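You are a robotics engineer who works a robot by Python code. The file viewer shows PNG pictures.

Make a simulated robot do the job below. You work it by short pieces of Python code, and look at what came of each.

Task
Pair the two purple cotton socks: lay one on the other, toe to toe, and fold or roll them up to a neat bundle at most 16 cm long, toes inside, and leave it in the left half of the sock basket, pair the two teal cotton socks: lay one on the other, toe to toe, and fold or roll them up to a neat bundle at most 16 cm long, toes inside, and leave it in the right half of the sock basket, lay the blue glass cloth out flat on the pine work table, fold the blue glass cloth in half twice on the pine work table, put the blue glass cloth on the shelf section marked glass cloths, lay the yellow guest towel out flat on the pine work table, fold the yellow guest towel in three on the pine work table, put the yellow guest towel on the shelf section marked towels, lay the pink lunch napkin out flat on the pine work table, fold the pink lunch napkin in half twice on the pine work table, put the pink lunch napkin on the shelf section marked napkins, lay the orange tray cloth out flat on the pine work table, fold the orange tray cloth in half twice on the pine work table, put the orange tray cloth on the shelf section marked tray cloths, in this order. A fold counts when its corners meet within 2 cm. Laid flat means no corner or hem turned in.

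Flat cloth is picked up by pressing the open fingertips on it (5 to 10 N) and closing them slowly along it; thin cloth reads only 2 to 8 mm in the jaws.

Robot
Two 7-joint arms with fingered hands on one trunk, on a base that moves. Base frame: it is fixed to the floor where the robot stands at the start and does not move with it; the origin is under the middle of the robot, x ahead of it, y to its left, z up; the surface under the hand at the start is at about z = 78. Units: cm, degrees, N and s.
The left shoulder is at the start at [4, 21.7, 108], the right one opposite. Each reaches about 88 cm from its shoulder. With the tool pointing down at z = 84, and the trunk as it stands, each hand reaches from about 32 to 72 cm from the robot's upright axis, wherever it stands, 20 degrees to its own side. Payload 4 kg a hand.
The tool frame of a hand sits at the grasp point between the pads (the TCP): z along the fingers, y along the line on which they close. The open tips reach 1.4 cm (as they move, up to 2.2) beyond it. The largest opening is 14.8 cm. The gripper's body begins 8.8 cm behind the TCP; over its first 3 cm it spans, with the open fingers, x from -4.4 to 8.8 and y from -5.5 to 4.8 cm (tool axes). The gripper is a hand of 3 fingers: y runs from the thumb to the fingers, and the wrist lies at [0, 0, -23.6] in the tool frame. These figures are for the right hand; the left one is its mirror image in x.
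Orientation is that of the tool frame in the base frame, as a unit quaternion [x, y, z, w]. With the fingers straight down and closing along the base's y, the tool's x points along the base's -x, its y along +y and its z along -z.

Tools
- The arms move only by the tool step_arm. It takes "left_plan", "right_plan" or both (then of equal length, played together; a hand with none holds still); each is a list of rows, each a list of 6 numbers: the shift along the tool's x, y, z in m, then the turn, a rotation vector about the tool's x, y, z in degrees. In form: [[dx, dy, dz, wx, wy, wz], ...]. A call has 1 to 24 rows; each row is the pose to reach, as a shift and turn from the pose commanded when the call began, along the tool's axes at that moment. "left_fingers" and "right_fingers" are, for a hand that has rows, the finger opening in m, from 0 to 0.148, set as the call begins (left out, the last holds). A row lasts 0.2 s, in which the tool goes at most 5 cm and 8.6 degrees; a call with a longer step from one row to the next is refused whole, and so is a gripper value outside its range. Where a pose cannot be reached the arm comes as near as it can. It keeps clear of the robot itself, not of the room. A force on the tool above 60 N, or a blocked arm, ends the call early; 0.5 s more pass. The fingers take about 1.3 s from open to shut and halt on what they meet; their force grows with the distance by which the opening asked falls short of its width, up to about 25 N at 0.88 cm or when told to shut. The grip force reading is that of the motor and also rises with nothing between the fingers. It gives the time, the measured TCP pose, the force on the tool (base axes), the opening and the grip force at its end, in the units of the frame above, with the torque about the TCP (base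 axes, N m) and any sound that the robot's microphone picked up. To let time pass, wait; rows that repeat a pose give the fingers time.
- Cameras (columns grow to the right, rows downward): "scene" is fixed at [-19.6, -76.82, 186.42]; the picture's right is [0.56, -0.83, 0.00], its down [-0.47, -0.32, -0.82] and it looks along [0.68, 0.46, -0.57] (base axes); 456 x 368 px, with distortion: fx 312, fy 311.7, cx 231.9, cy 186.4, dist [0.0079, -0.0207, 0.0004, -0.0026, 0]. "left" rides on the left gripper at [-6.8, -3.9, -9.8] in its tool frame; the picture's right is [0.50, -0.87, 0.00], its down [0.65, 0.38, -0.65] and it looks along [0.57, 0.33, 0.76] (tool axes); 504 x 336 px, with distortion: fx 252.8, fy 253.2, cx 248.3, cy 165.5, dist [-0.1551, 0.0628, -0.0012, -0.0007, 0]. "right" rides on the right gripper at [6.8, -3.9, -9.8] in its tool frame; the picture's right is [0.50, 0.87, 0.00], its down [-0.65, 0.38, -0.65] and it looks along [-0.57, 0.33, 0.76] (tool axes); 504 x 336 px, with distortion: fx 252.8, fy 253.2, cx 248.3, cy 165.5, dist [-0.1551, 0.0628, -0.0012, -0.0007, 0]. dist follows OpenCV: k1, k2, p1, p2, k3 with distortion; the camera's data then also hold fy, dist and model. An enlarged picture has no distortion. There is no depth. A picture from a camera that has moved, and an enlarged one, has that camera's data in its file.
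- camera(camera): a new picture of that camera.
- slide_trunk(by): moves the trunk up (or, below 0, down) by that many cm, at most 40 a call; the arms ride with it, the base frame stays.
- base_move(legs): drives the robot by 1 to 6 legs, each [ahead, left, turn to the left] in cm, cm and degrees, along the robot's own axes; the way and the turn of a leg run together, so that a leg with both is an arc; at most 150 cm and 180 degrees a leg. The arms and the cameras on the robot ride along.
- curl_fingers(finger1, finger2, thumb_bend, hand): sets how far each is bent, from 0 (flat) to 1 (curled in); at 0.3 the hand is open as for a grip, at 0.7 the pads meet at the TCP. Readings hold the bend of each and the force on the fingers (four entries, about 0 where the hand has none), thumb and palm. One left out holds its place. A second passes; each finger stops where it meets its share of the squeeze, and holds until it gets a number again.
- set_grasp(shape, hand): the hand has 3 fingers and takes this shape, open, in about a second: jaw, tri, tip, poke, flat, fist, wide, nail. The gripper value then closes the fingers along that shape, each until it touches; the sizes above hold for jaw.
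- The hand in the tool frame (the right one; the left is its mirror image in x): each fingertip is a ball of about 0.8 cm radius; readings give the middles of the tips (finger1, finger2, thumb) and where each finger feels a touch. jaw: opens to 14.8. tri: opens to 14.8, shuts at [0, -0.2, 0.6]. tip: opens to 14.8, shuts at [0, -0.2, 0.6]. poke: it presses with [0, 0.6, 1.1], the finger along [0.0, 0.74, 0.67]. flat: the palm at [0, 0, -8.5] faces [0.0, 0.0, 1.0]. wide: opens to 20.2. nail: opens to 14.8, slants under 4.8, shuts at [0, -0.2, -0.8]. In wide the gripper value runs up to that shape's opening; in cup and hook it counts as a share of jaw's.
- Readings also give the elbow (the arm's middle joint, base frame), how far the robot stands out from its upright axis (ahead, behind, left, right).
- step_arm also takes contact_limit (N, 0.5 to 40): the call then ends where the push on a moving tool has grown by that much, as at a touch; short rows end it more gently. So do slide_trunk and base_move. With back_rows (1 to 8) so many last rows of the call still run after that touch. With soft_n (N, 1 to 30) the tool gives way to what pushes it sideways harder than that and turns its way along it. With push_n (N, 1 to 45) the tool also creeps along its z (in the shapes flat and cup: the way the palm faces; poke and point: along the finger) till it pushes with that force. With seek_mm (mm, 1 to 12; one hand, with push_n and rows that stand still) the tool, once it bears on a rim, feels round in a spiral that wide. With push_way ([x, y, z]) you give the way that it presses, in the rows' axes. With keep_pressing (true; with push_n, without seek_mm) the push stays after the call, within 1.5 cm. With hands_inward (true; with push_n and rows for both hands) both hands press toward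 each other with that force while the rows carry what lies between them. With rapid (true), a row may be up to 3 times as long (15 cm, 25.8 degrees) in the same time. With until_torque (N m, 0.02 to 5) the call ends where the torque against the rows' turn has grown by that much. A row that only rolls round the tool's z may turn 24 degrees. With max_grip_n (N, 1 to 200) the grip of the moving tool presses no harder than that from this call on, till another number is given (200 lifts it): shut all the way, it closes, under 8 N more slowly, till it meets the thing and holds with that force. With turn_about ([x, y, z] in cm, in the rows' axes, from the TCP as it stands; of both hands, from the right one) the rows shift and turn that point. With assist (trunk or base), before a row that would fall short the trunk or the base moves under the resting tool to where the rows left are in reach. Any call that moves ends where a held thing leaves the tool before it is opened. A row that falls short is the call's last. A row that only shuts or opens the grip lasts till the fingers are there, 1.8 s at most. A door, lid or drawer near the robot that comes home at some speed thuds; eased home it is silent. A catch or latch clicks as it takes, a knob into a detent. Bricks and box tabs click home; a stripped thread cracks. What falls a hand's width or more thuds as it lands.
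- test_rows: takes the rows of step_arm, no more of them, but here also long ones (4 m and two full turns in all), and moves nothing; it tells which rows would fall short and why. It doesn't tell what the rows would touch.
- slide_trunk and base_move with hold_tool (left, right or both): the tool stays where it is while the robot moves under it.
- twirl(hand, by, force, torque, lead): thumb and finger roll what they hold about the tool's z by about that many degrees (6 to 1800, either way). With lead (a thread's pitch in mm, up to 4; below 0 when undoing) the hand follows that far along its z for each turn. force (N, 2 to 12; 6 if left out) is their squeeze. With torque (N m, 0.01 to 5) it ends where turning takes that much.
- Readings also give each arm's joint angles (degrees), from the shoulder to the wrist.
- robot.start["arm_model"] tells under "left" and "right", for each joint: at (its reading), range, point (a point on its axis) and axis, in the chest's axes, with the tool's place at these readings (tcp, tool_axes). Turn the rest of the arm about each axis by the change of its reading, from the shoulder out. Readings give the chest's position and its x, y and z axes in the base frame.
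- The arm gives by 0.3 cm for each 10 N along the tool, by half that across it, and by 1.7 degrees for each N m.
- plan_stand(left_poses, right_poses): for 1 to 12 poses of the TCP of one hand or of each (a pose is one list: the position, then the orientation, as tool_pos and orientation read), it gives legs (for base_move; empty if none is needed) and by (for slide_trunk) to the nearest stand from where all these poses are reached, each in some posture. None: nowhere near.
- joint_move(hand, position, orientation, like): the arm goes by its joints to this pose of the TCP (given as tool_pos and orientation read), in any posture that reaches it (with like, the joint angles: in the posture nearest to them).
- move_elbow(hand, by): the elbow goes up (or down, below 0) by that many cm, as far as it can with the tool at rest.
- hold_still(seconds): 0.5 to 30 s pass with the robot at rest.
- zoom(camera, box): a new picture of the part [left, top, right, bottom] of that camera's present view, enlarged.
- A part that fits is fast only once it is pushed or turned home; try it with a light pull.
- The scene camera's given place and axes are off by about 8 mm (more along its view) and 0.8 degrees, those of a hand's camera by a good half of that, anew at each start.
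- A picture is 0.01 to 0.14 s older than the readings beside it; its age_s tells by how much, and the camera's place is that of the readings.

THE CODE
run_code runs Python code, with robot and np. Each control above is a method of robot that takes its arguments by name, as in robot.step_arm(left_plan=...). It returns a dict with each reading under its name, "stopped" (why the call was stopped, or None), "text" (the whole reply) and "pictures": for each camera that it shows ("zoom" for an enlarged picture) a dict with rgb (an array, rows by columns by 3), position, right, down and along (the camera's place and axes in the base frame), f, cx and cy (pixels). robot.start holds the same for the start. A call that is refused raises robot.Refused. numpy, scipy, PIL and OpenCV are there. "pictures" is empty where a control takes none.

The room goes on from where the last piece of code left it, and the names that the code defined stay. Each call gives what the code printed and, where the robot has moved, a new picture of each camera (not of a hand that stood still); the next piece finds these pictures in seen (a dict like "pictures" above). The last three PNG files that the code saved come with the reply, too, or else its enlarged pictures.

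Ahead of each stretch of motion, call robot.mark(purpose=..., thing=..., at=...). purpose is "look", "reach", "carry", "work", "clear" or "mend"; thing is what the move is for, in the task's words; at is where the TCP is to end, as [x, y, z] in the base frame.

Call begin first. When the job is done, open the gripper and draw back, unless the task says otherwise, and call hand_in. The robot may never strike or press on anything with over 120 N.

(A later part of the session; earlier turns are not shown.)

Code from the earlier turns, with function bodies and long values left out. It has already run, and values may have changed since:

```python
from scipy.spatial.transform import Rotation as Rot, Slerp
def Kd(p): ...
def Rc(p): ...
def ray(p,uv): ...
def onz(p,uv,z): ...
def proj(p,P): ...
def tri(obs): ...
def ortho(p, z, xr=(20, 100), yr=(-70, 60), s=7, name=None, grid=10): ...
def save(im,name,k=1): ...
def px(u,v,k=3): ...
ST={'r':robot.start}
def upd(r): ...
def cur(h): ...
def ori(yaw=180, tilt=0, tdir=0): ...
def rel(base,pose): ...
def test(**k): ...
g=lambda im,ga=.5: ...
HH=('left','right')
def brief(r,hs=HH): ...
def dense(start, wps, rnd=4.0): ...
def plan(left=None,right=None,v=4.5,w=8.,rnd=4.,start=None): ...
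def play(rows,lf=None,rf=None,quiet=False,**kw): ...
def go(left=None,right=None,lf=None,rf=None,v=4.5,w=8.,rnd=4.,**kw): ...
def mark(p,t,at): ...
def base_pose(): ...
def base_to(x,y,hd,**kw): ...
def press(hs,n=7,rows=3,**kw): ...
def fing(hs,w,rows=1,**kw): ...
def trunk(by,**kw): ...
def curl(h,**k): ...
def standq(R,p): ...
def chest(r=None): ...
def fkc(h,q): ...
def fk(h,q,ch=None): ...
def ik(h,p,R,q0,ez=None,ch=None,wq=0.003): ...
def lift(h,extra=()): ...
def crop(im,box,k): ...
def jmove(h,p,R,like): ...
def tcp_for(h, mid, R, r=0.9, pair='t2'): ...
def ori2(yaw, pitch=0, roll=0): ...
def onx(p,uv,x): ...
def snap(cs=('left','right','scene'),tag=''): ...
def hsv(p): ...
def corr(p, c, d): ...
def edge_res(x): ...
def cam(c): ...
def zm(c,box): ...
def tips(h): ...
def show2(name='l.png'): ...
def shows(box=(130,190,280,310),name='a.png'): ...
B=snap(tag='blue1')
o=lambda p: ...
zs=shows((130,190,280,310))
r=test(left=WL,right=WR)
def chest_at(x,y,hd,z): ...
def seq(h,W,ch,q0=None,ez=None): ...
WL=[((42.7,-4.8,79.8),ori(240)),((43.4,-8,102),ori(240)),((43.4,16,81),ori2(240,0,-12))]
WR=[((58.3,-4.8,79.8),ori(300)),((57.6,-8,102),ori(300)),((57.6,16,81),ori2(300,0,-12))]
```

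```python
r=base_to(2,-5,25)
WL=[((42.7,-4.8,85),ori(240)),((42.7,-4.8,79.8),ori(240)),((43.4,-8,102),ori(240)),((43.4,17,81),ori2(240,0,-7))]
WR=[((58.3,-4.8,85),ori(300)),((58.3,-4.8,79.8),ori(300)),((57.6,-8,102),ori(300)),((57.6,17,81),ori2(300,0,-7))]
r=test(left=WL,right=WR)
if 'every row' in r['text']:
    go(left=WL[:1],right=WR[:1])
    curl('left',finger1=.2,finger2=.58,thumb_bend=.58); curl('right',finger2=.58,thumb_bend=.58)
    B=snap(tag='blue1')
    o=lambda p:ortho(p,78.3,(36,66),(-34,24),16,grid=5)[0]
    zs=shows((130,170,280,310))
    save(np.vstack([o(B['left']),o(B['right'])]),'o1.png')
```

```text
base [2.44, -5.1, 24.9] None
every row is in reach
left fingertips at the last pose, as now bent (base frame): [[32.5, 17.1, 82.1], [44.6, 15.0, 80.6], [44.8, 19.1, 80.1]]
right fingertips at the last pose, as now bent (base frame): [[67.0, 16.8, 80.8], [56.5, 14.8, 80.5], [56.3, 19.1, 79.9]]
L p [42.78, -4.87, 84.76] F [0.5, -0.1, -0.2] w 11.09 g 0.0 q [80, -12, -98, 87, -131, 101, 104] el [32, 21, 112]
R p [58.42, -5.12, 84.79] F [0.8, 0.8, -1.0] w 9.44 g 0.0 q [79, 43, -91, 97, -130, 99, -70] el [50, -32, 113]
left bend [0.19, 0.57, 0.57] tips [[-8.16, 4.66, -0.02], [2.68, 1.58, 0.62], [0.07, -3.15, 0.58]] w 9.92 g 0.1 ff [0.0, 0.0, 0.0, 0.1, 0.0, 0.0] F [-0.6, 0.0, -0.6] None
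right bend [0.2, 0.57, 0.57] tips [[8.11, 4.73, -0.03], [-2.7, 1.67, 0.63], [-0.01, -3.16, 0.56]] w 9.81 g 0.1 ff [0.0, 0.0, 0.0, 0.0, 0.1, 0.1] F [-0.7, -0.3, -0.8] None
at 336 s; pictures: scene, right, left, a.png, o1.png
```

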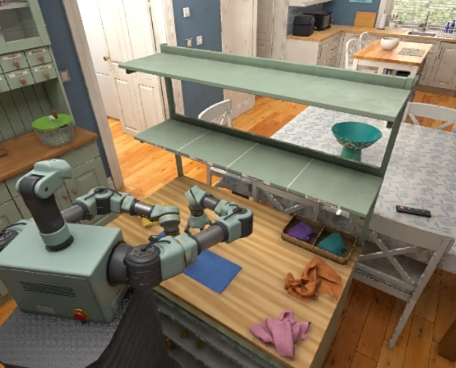

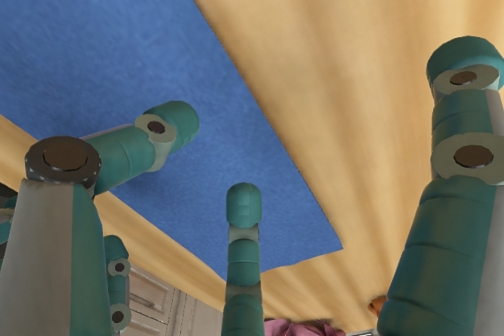

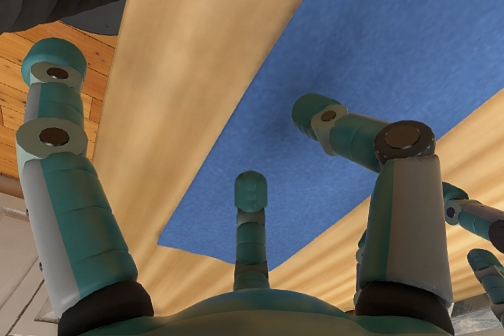

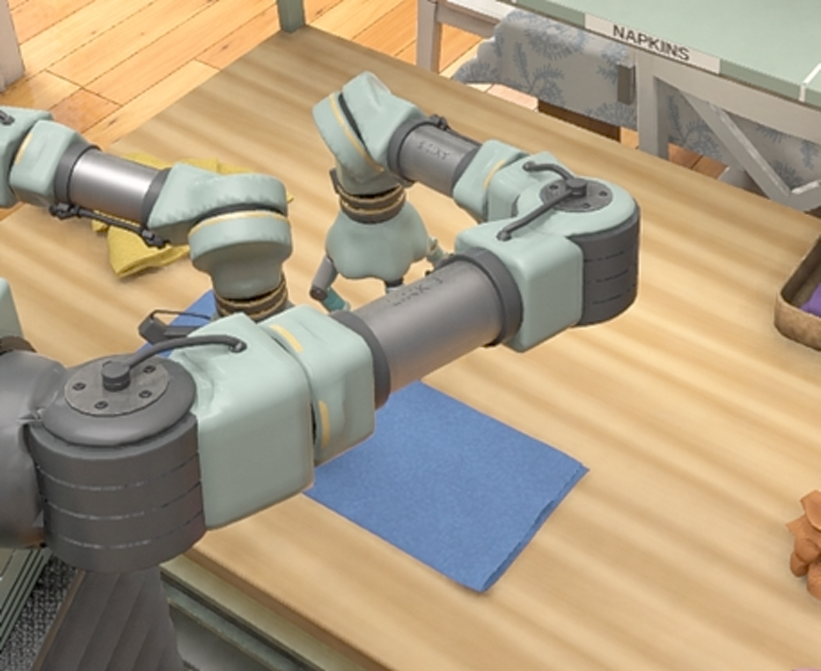

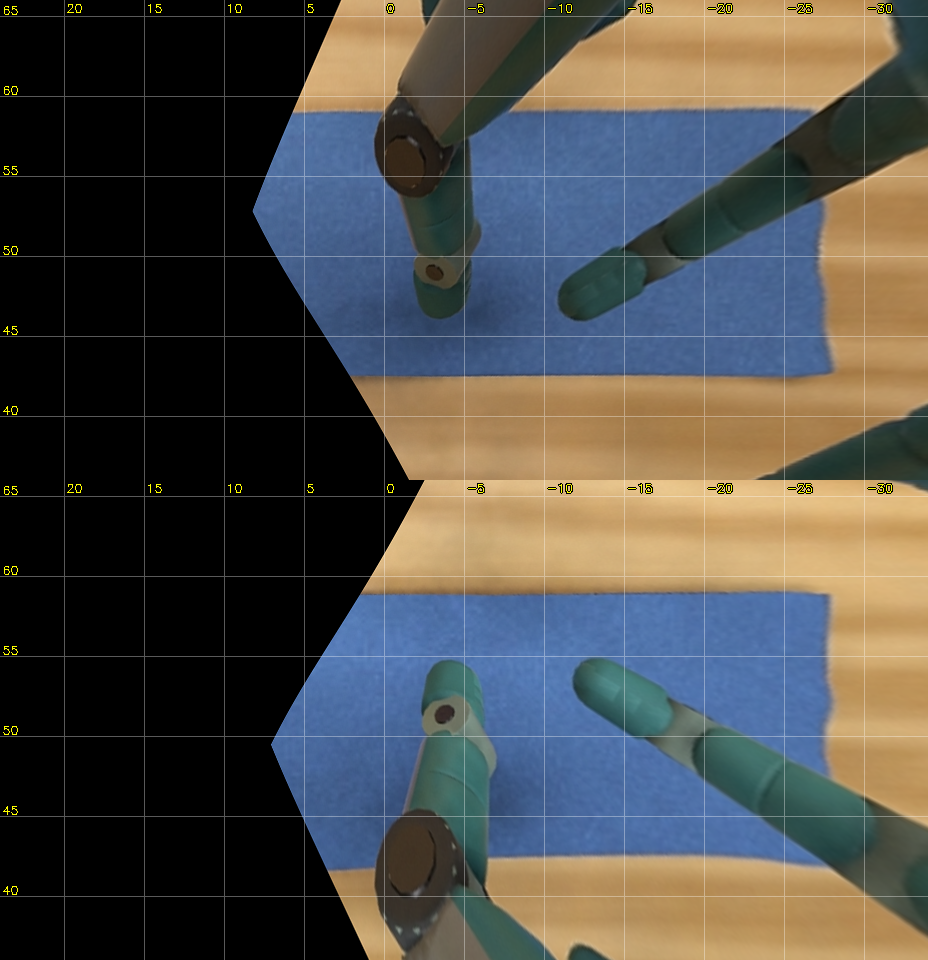

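```python
mark('work','blue glass cloth',[58,-4.85,86])
go(left=[((43,-4.85,80.1),ori(240))],right=[((58.4,-4.85,80.1),ori(300))],v=2.5)
r=press(HH,8,rows=6)
print(tips('left'),tips('right'))
curl('left',finger2=.73,thumb_bend=.73)
curl('right',finger2=.73,thumb_bend=.73)
show2('l0.png')
pl,Rl=cur('left'); pr,Rr=cur('right')
zz=[(0,.2),(.2,.5),(.4,1),(.6,2),(.7,3.5),(.7,5.5)]
r=play({'left':[(pl+[d,0,z],Rl) for d,z in zz],'right':[(pr+[-d,0,z],Rr) for d,z in zz]})
print(r['left_fingertips'],r['right_fingertips'])
show2(); shows();
```

```text
L p [43.22, -4.8, 80.02] F [-0.5, 0.0, 0.5] w 9.84 g 0.1 q [75, -13, -101, 82, -133, 97, 104] el [32, 20, 109]
R p [58.26, -4.71, 80.15] F [-0.5, 0.3, 0.6] w 9.81 g 0.1 q [74, 41, -92, 94, -132, 94, -69] el [50, -31, 110]
L p [43.07, -4.92, 79.55] F [1.7, -0.8, 7.5] w 9.81 g 0.1 q [74, -13, -101, 82, -134, 96, 104] el [32, 20, 109]
R p [58.18, -4.73, 79.53] F [-1.6, -0.4, 7.7] w 9.8 g 0.1 q [73, 40, -92, 92, -132, 93, -69] el [50, -31, 110]
[[33.7  -4.95 79.46]
 [44.6  -7.63 78.94]
 [44.71 -2.23 78.98]] [[67.57 -4.8  79.6 ]
 [56.58 -7.49 78.96]
 [56.6  -1.99 78.96]]
left bend [0.2, 0.66, 0.7] tips [[-8.1, 4.72, 0.03], [1.49, 0.63, 0.61], [0.0, -0.48, 0.29]] w 8.15 g 0.1 ff [0.1, 0.0, 0.1, 0.0, 0.1, 0.1] F [3.8, -1.8, 6.1] None
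right bend [0.2, 0.62, 0.72] tips [[8.11, 4.73, -0.03], [-2.21, 0.76, 0.7], [-0.04, -0.36, 0.24]] w 8.02 g 0.0 ff [0.1, 0.1, 0.1, 0.0, 0.1, 0.1] F [-5.7, -2.5, 12.8] None
L p [43.81, -4.85, 84.66] F [-0.7, 0.4, -1.5] w 8.12 g 0.0 q [80, -13, -98, 84, -130, 100, 102] el [32, 20, 112]
R p [57.55, -5.05, 84.67] F [0.5, -0.1, -0.2] w 8.02 g 0.1 q [79, 43, -92, 99, -130, 99, -68] el [50, -31, 113]
[[-8.1, 4.72, 0.03], [1.18, 0.5, 0.62], [0.0, -0.48, 0.29]] [[8.11, 4.73, -0.03], [-1.31, 0.56, 0.76], [-0.04, -0.36, 0.24]]
at 345 s; pictures: scene, right, left, l0.png, l.png, a.png
```

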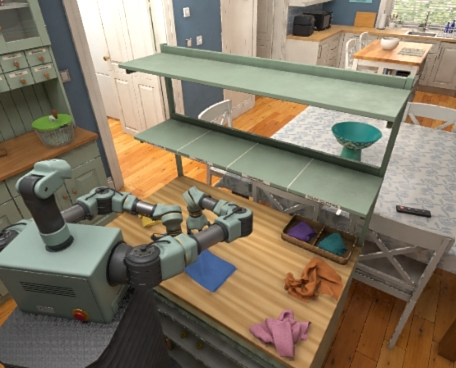

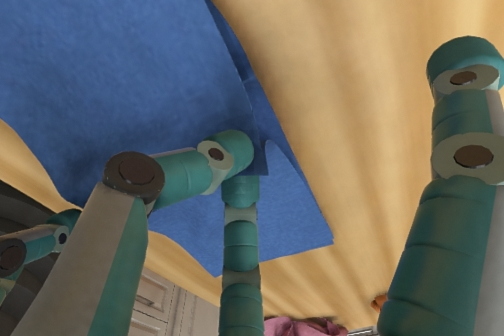

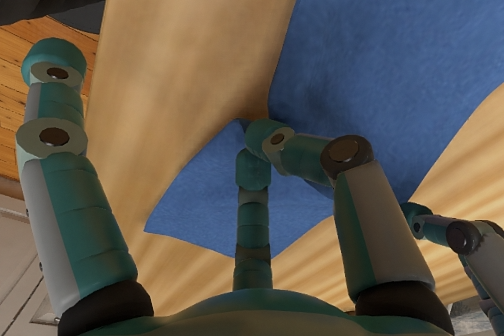

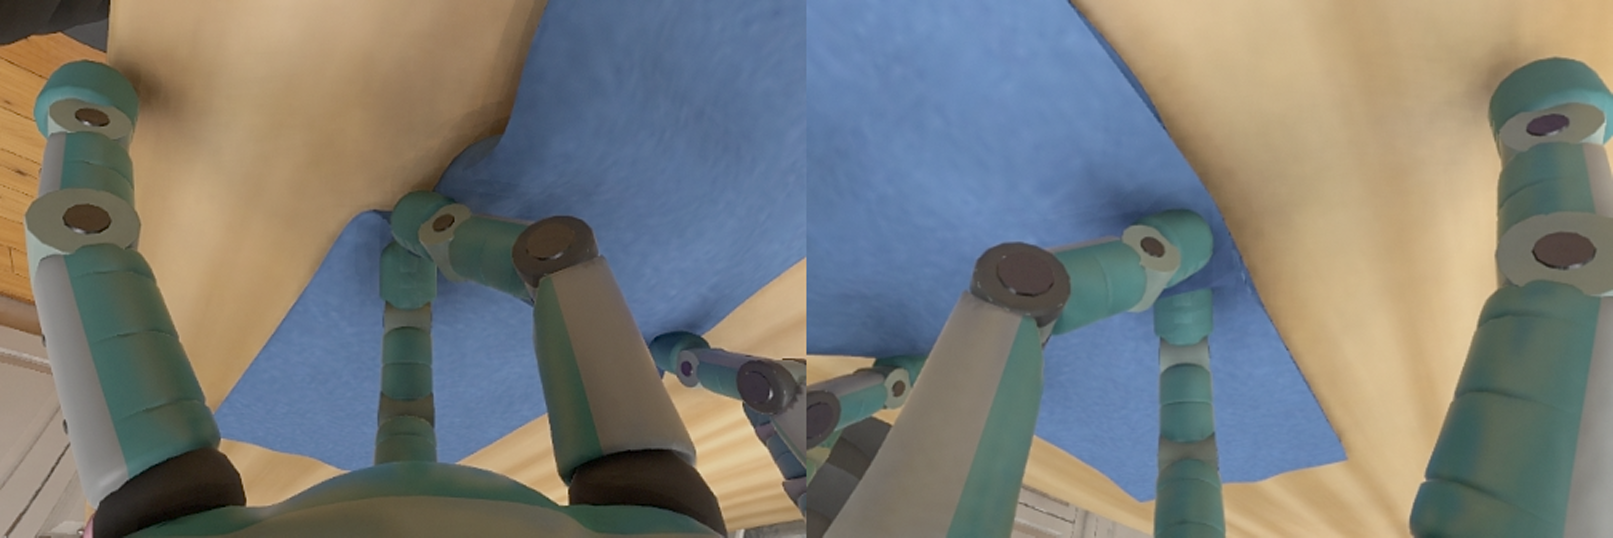

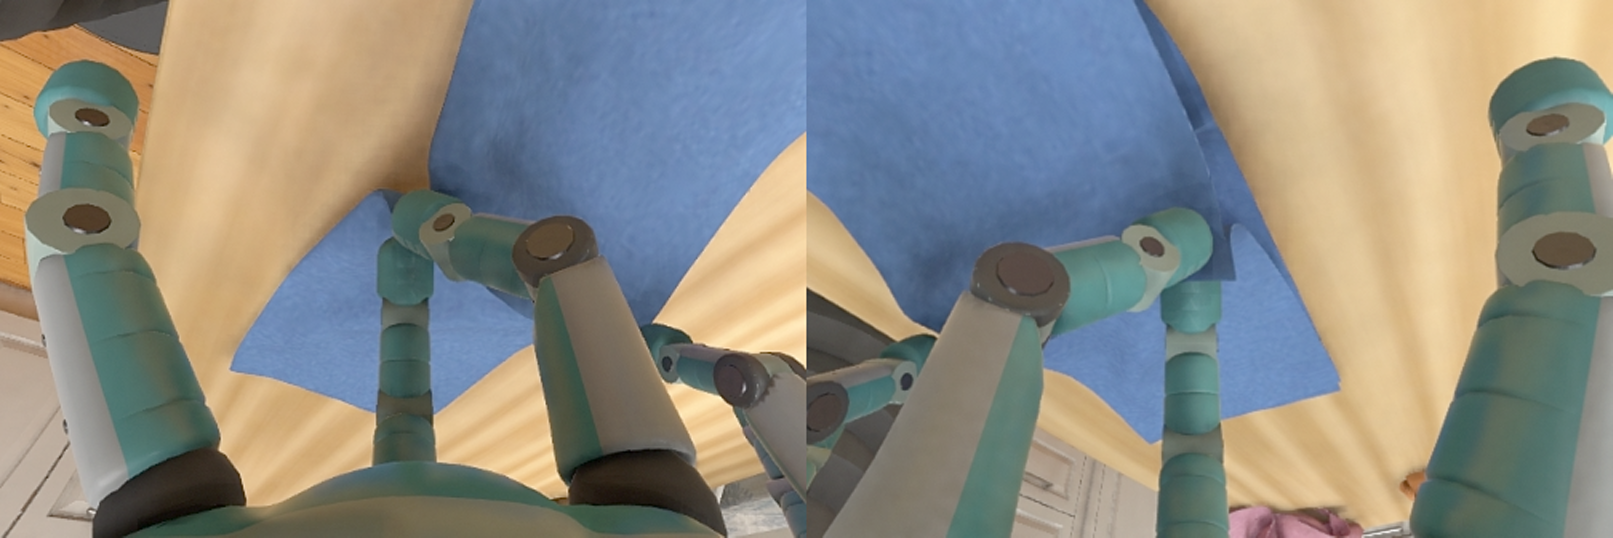

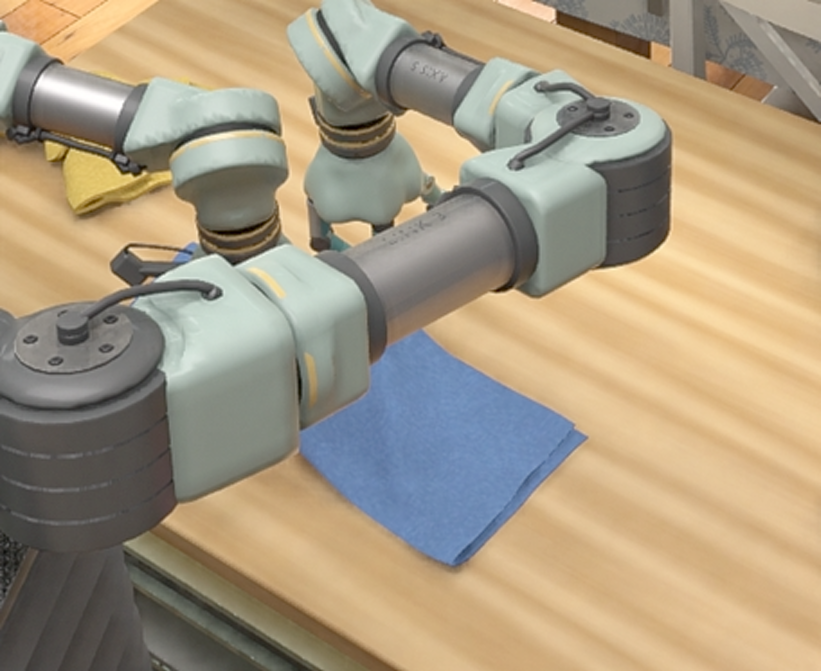

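```python
save(g(zm('right',[170,20,350,260])['rgb'],.7),'a.png',2)
save(g(zm('left',[170,70,350,230])['rgb'],.6),'b.png',2)
```

```text
at 345 s; pictures: a.png, b.png
```

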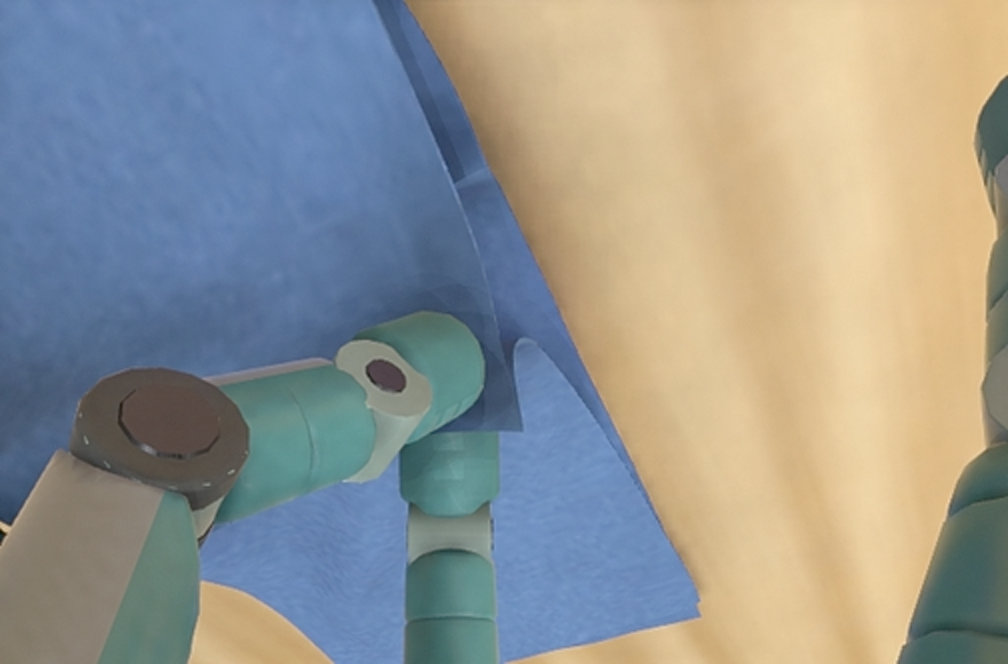

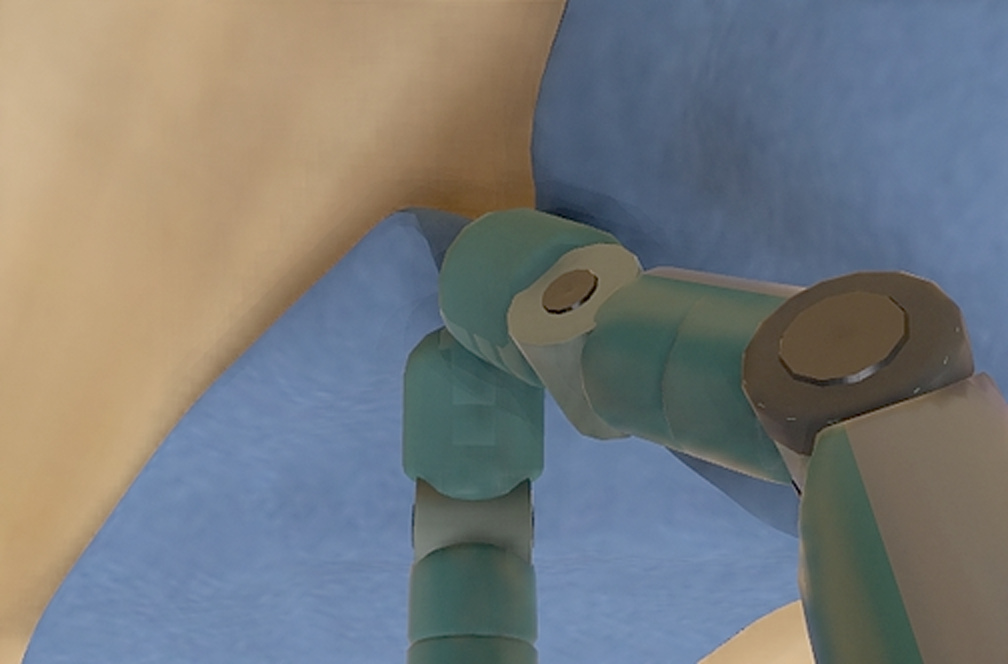

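```python
mark('mend','blue glass cloth',[57.6,-4.85,80])
go(left=[((43.7,-4.85,79.9),ori(240))],right=[((57.6,-4.85,79.9),ori(300))],v=2)
curl('left',finger2=.55,thumb_bend=.55); curl('right',finger2=.55,thumb_bend=.55)
go(left=[((43,-4.85,85),ori(240)),((47,8,88),ori(215))],right=[((58,-4.85,85),ori(300)),((52,-17,88),ori(255))],rnd=2)
B=snap(tag='blue1b')
o=lambda p:ortho(p,78.3,(36,66),(-34,24),16,grid=5)[0]
zs=shows((130,190,280,310))
save(np.vstack([o(B['left']),o(B['right'])]),'o1.png')
```

```text
L p [43.69, -4.74, 79.91] F [0.0, 1.5, 1.1] w 8.12 g 0.0 q [75, -13, -101, 81, -133, 96, 102] el [32, 20, 109]
R p [57.54, -4.71, 79.97] F [-0.2, -0.4, -0.3] w 8.03 g 0.1 q [74, 41, -92, 95, -132, 93, -67] el [50, -31, 110]
left bend [0.2, 0.56, 0.56] tips [[-8.1, 4.72, 0.03], [2.87, 1.75, 0.49], [0.02, -3.48, 0.58]] w 10.08 g 0.0 ff [0.0, 0.0, 0.0, 0.0, 0.0, 0.1] F [1.4, -0.7, -0.2] None
right bend [0.2, 0.55, 0.56] tips [[8.11, 4.73, -0.03], [-3.06, 1.68, 0.53], [0.02, -3.43, 0.62]] w 9.93 g 0.0 ff [0.0, 0.0, 0.0, 0.0, 0.0, 0.1] F [0.7, 0.0, 0.7] None
L p [47.08, 8.01, 88.04] F [0.1, 0.3, -0.3] w 10.09 g 0.1 q [88, 2, -100, 87, -120, 95, 67] el [30, 30, 117]
R p [52.03, -16.83, 88.16] F [-0.1, 0.7, 0.4] w 10.1 g 0.0 q [75, 64, -84, 121, -133, 105, -26] el [45, -44, 114]
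at 352 s; pictures: scene, right, left, a.png, o1.png
```

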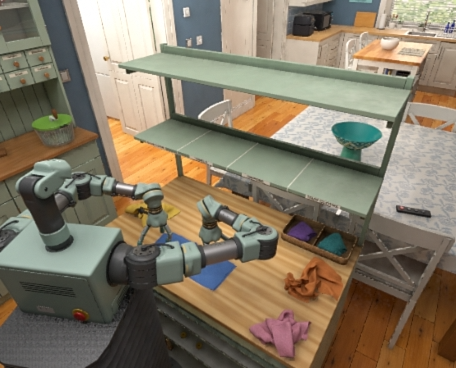

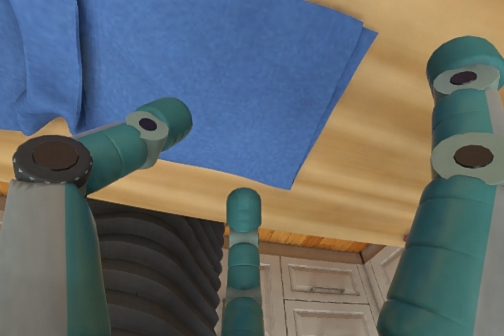

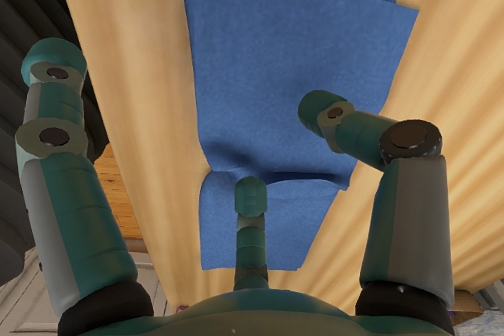

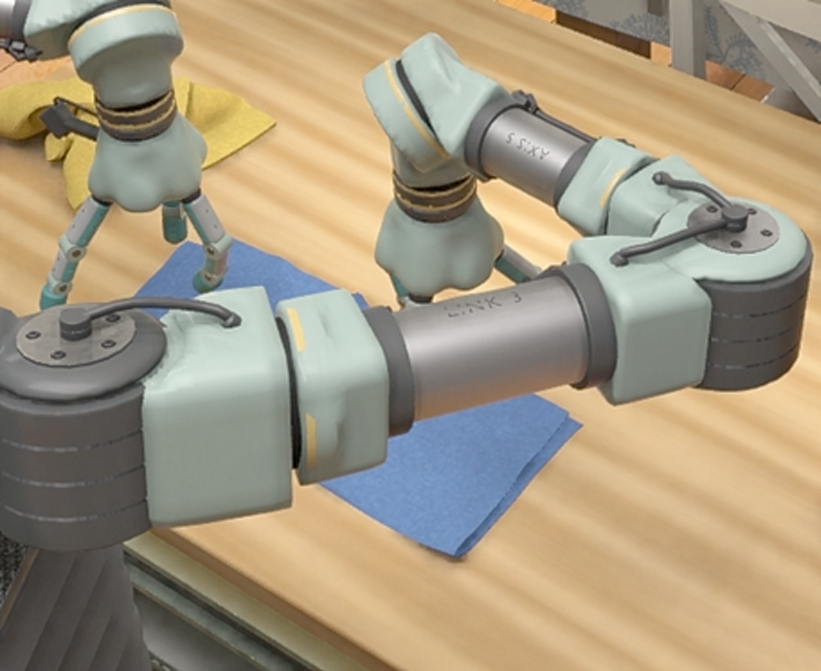

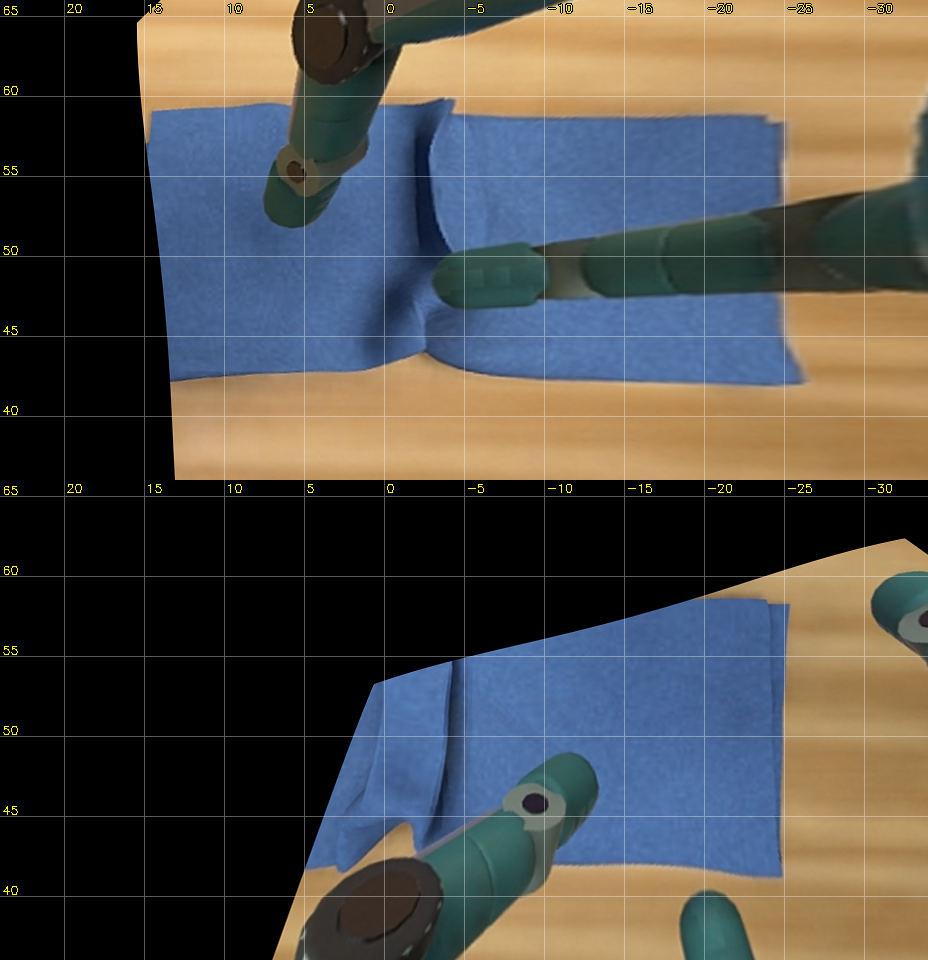

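```python
mark('mend','blue glass cloth',[51,-22,79.6])
go(left=[((51,7.5,84),ori(215)),((51,7.5,80.1),ori(215))],right=[((51,-17,84),ori(255)),((51,-17,80.1),ori(255))],lf=9,rf=9,v=2,rnd=1)
r=press(HH,3,rows=5)
pl,Rl=cur('left'); pr,Rr=cur('right')
ts=[.4,1,1.7,2.4,3,3.5,3.9]
r=play({'left':[(pl+[0,t,0],Rl) for t in ts],'right':[(pr+[0,-t,0],Rr) for t in ts]},push_n=3)
B=snap(tag='blue1b')
save(np.vstack([o(B['left']),o(B['right'])]),'o1.png'); shows((130,190,280,310));
```

```text
L p [50.84, 7.42, 80.18] F [0.7, -0.4, 0.1] w 9.02 g 0.1 q [80, -4, -103, 69, -122, 89, 60] el [31, 26, 111]
R p [50.74, -16.89, 80.05] F [0.9, 0.1, -0.5] w 9.14 g 0.1 q [64, 62, -86, 118, -138, 95, -21] el [44, -43, 110]
L p [50.94, 7.36, 79.51] F [0.0, -0.4, 3.6] w 9.03 g 0.0 q [79, -4, -104, 69, -122, 88, 59] el [31, 26, 112]
R p [50.9, -16.92, 79.63] F [0.2, 0.6, 0.1] w 9.14 g 0.0 q [64, 62, -86, 117, -139, 94, -21] el [44, -44, 110]
L p [50.93, 11.27, 79.63] F [0.3, -2.5, 3.0] w 9.03 g 0.0 q [80, 0, -104, 70, -121, 88, 57] el [30, 29, 112]
R p [50.78, -20.76, 79.6] F [-0.1, 2.1, 3.9] w 8.99 g 0.1 q [62, 67, -86, 119, -137, 91, -23] el [42, -46, 111]
at 357 s; pictures: scene, right, left, o1.png, a.png
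```

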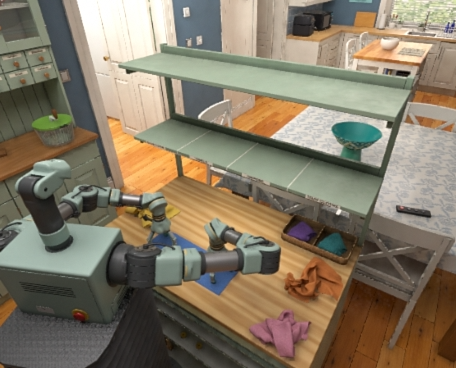

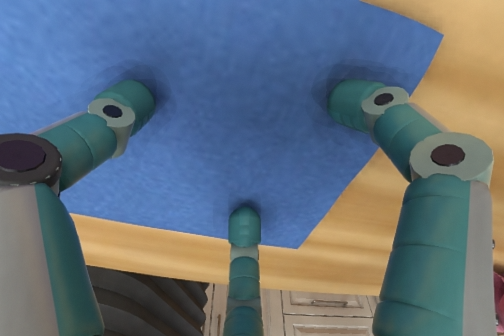

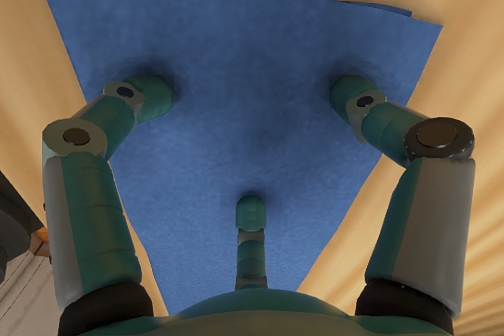

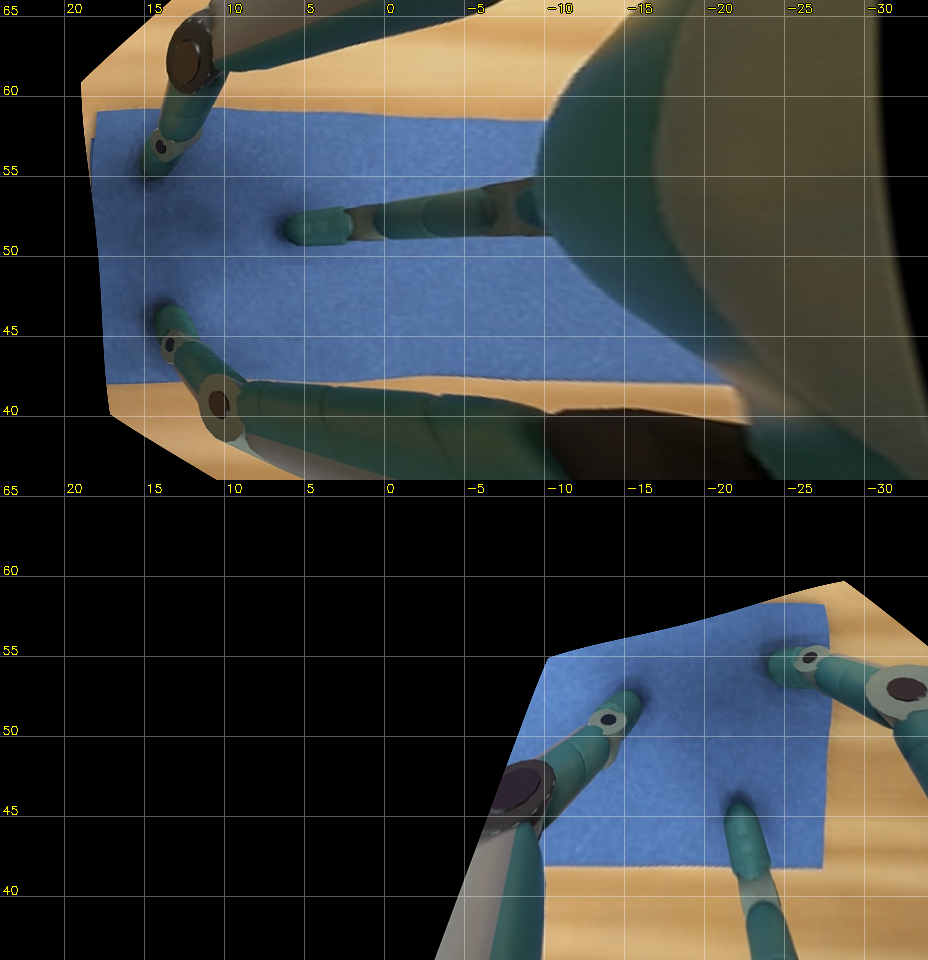

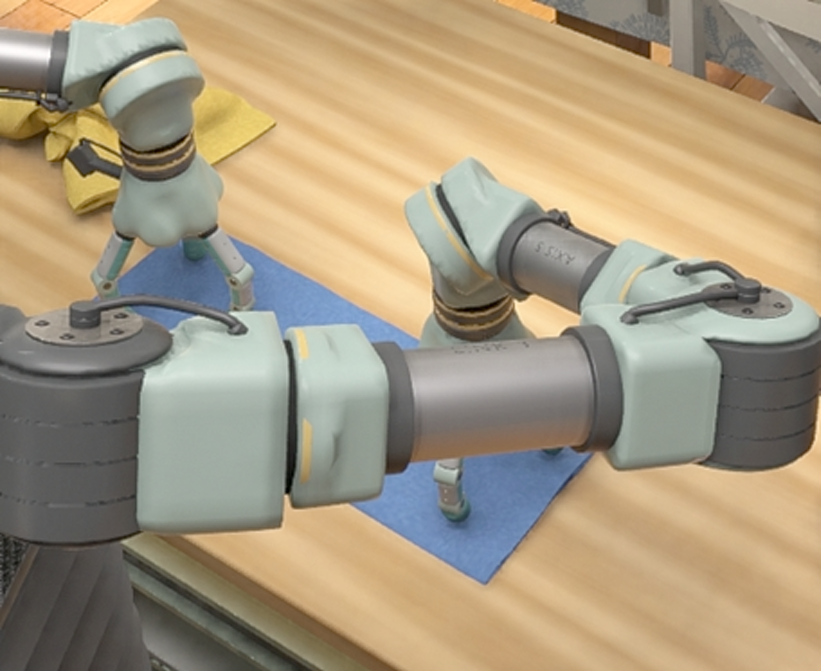

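```python
def corner_view(c,xr,yr,name,z=78.25,box=None):
    p=zm(c,box) if box else cam(c)
    im=ortho(p,z,xr,yr,int(800/max(xr[1]-xr[0],yr[1]-yr[0])),grid=1 if xr[1]-xr[0]<13 else 5)[0]; save(g(im,.8),name); return p
corner_view('left',(53,62),(13,22),'a.png',box=[350,0,470,80])
mark('mend','blue glass cloth',[49.7,11.2,79.6])
pl,Rl=cur('left')
r=play({'left':[(pl+[-t,-.2*t,0],Rl) for t in (.3,.7,1.1,1.3)]},push_n=1.5)
corner_view('left',(53,62),(13,22),'b.png',box=[350,0,470,80]);
```

```text
L p [49.7, 11.08, 79.75] F [0.5, -0.8, 2.7] w 9.08 g 0.0 q [80, 2, -104, 75, -122, 88, 60] el [30, 30, 112]
at 359 s; pictures: scene, left, a.png, b.png
```

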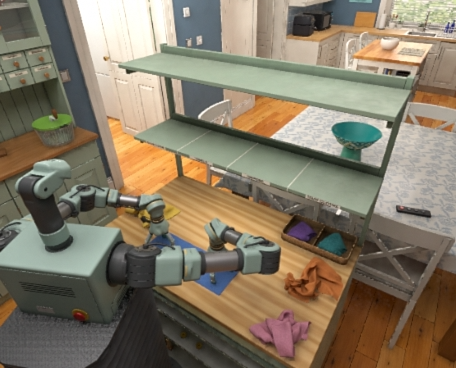

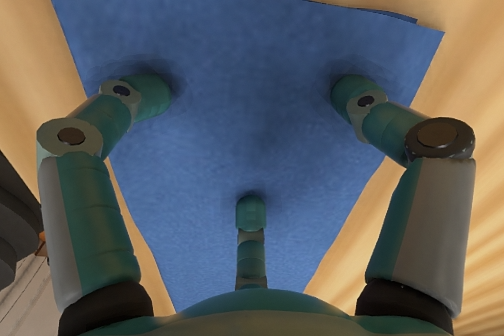

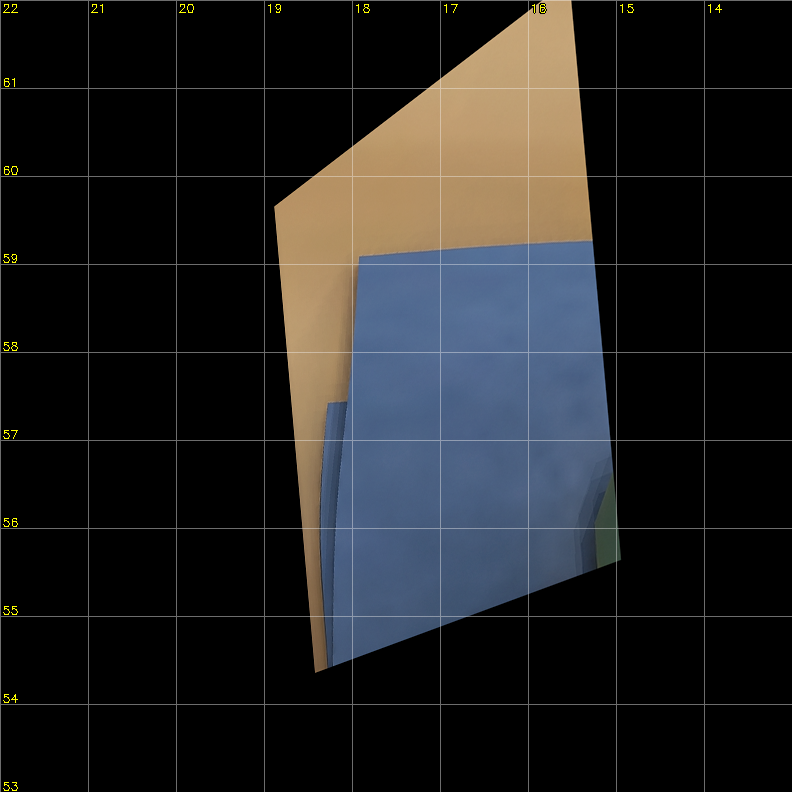

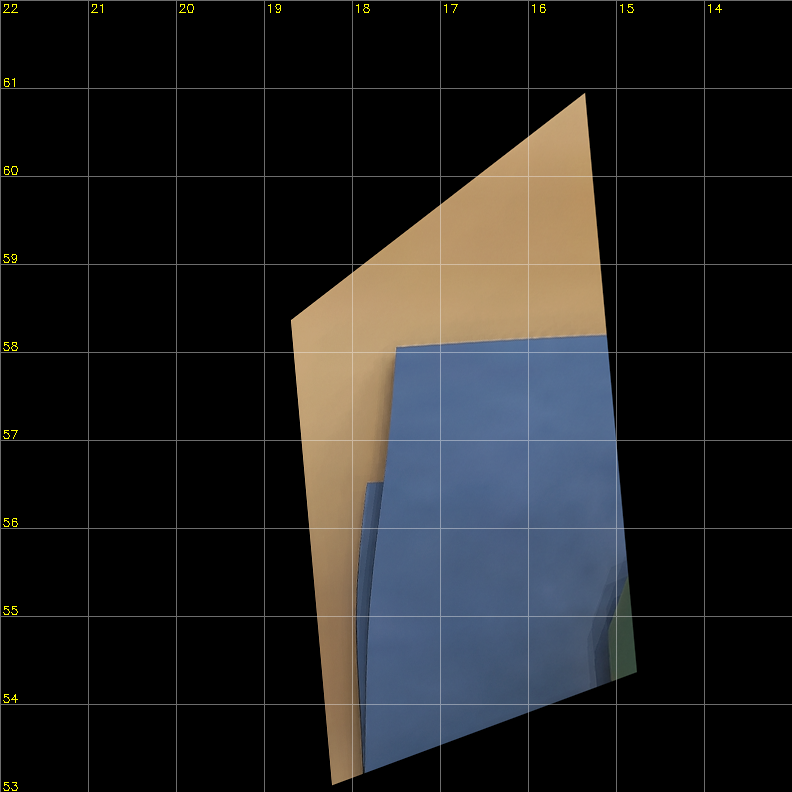

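```python
mark('mend','blue glass cloth',[58,12.5,85])
pl,Rl=cur('left'); pr,Rr=cur('right')
go(left=[(pl+[0,0,4],Rl),((42,28,92),ori(230))],right=[(pr+[0,0,4],Rr),((54,-8,95),ori(235))],rnd=2)
base_to(2,2,0)
go(left=[((58,12.5,85),ori(260))],lf=5)
curl('left',finger1=.2,finger2=.69,thumb_bend=.52)
print(tips('left'))
p=cam('left'); ortho(p,78.25,(50,64),(4,22),45,'o1.png',grid=1)
ortho(zm('scene',[130,190,280,310]),78.25,(36,66),(-34,24),16,'o2.png',grid=5);
```

```text
L p [42.0, 27.93, 91.95] F [0.3, 0.4, 0.1] w 9.07 g 0.1 q [94, 31, -101, 100, -118, 96, 64] el [20, 45, 120]
R p [53.88, -8.12, 94.85] F [-0.3, 0.3, 0.5] w 9.13 g 0.0 q [82, 50, -79, 112, -133, 118, -8] el [49, -36, 116]
base [1.3, 2.0, 0.3] None
L p [58.1, 12.54, 84.94] F [-0.2, -0.1, 0.1] w 5.1 g 0.0 q [82, 21, -95, 77, -124, 96, 108] el [40, 34, 114]
left bend [0.33, 0.68, 0.52] tips [[-6.68, 3.87, 0.43], [0.98, 0.65, 0.7], [0.06, -4.11, 0.57]] w 8.91 g 0.0 ff [0.0, 0.1, 0.0, 0.0, 0.0, 0.0] F [0.6, -0.6, 0.2] None
[[50.89  9.9  84.54]
 [58.99 11.76 84.24]
 [58.9  16.61 84.35]]
at 367 s; pictures: scene, right, left, o1.png, o2.png
```

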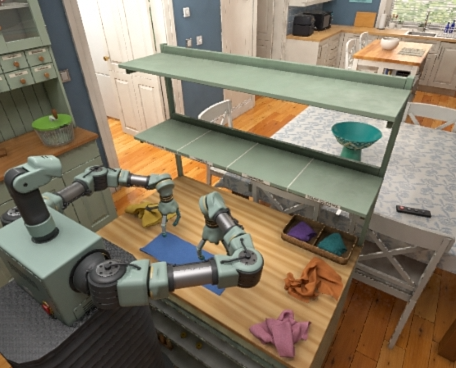

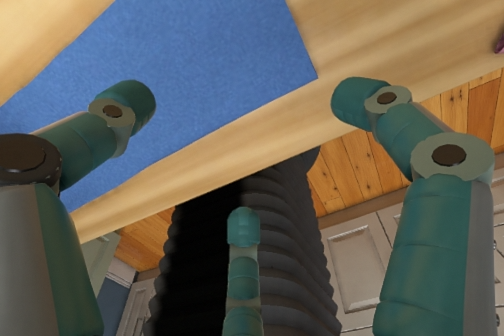

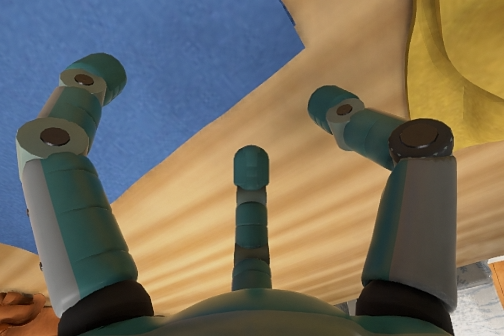

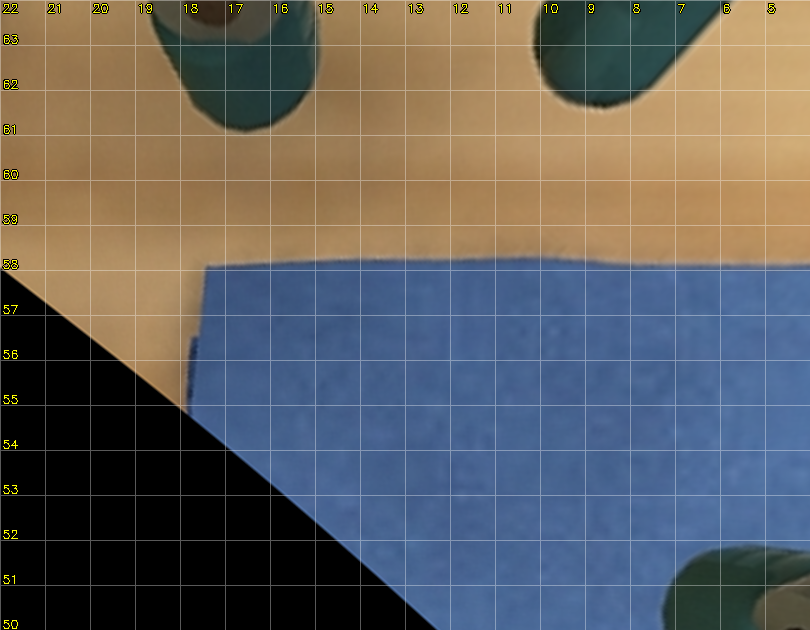

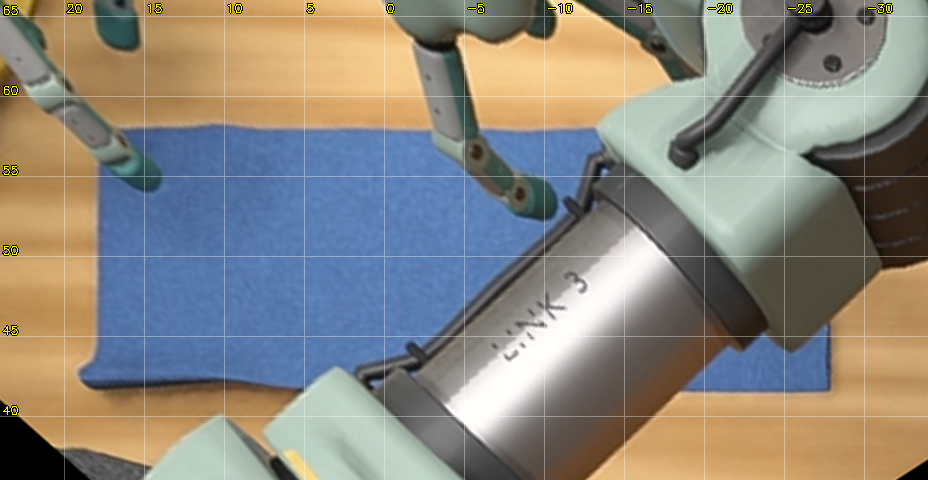

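```python
curl('left',finger1=.69,finger2=.2,thumb_bend=.52)
go(left=[((58.15,12.45,82.5),ori(280))],v=3)
curl('left',finger1=.69,finger2=.2,thumb_bend=.52)
t=tips('left'); print(t)
p,R=cur('left'); d=np.array([57.45,16.5])-np.array([(t[0,0]+t[2,0])/2,t[2,1]])
go(left=[((p[0]+d[0],p[1]+d[1],79.9),ori(280))],v=2)
r=press('left',6,rows=5); print(tips('left'))
p1=cam('left')
curl('left',finger1=.72,thumb_bend=.73)
p2=cam('left')
r=play(lift('left',[(0,0,3.5),(-.5,0,5.5)])); print(r['left_fingertips'])
save(g(np.hstack([p1['rgb'],p2['rgb']]),.7),'l.png',1.6); shows((130,190,230,280));
```

```text
left bend [0.53, 0.43, 0.52] tips [[-3.3, 1.9, 0.99], [4.87, 2.81, 1.28], [0.06, -4.11, 0.57]] w 5.33 g 0.0 ff [0.0, 0.0, 0.0, 0.1, 0.0, 0.0] F [0.4, -0.1, 0.1] None
L p [57.99, 12.42, 82.48] F [0.2, 0.3, -1.1] w 3.2 g 0.1 q [78, 20, -93, 76, -129, 96, 127] el [40, 34, 112]
left bend [0.69, 0.2, 0.52] tips [[-0.87, 0.46, 0.5], [8.08, 4.82, -0.02], [0.06, -4.11, 0.57]] w 3.2 g 0.1 ff [0.0, 0.1, 0.0, 0.0, 0.0, 0.0] F [0.3, -0.2, -0.3] None
[[57.2  11.81 81.97]
 [66.77  9.05 82.47]
 [57.33 16.47 81.92]]
L p [58.29, 12.44, 79.88] F [0.2, -0.4, 0.2] w 3.2 g 0.1 q [76, 19, -93, 73, -129, 94, 127] el [40, 33, 110]
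L p [58.26, 12.5, 79.57] F [-0.8, -0.3, 4.9] w 3.11 g 0.1 q [76, 19, -93, 72, -129, 94, 126] el [40, 32, 110]
[[57.54 11.91 79.07]
 [67.05  9.14 79.57]
 [57.61 16.56 79.02]]
left bend [0.72, 0.2, 0.68] tips [[-0.46, 0.36, 0.32], [8.08, 4.82, -0.02], [-0.1, -0.96, 0.52]] w 0.01 g 0.2 ff [0.1, 0.1, 0.0, 0.1, 0.1, 0.1] F [-0.2, 0.6, 4.7] None
L p [58.15, 12.47, 79.55] F [-0.4, -0.5, -0.1] w 0.01 g 0.1 q [76, 19, -93, 73, -129, 94, 127] el [40, 33, 110]
STOPPED stopped in row 4 (left hand): the held thing left the tool; the commanded pose is now the measured one
[[-0.45, 0.5, 0.4], [8.08, 4.82, -0.02], [-0.02, -0.57, 0.53]]
at 377 s; pictures: scene, left, l.png, a.png
```

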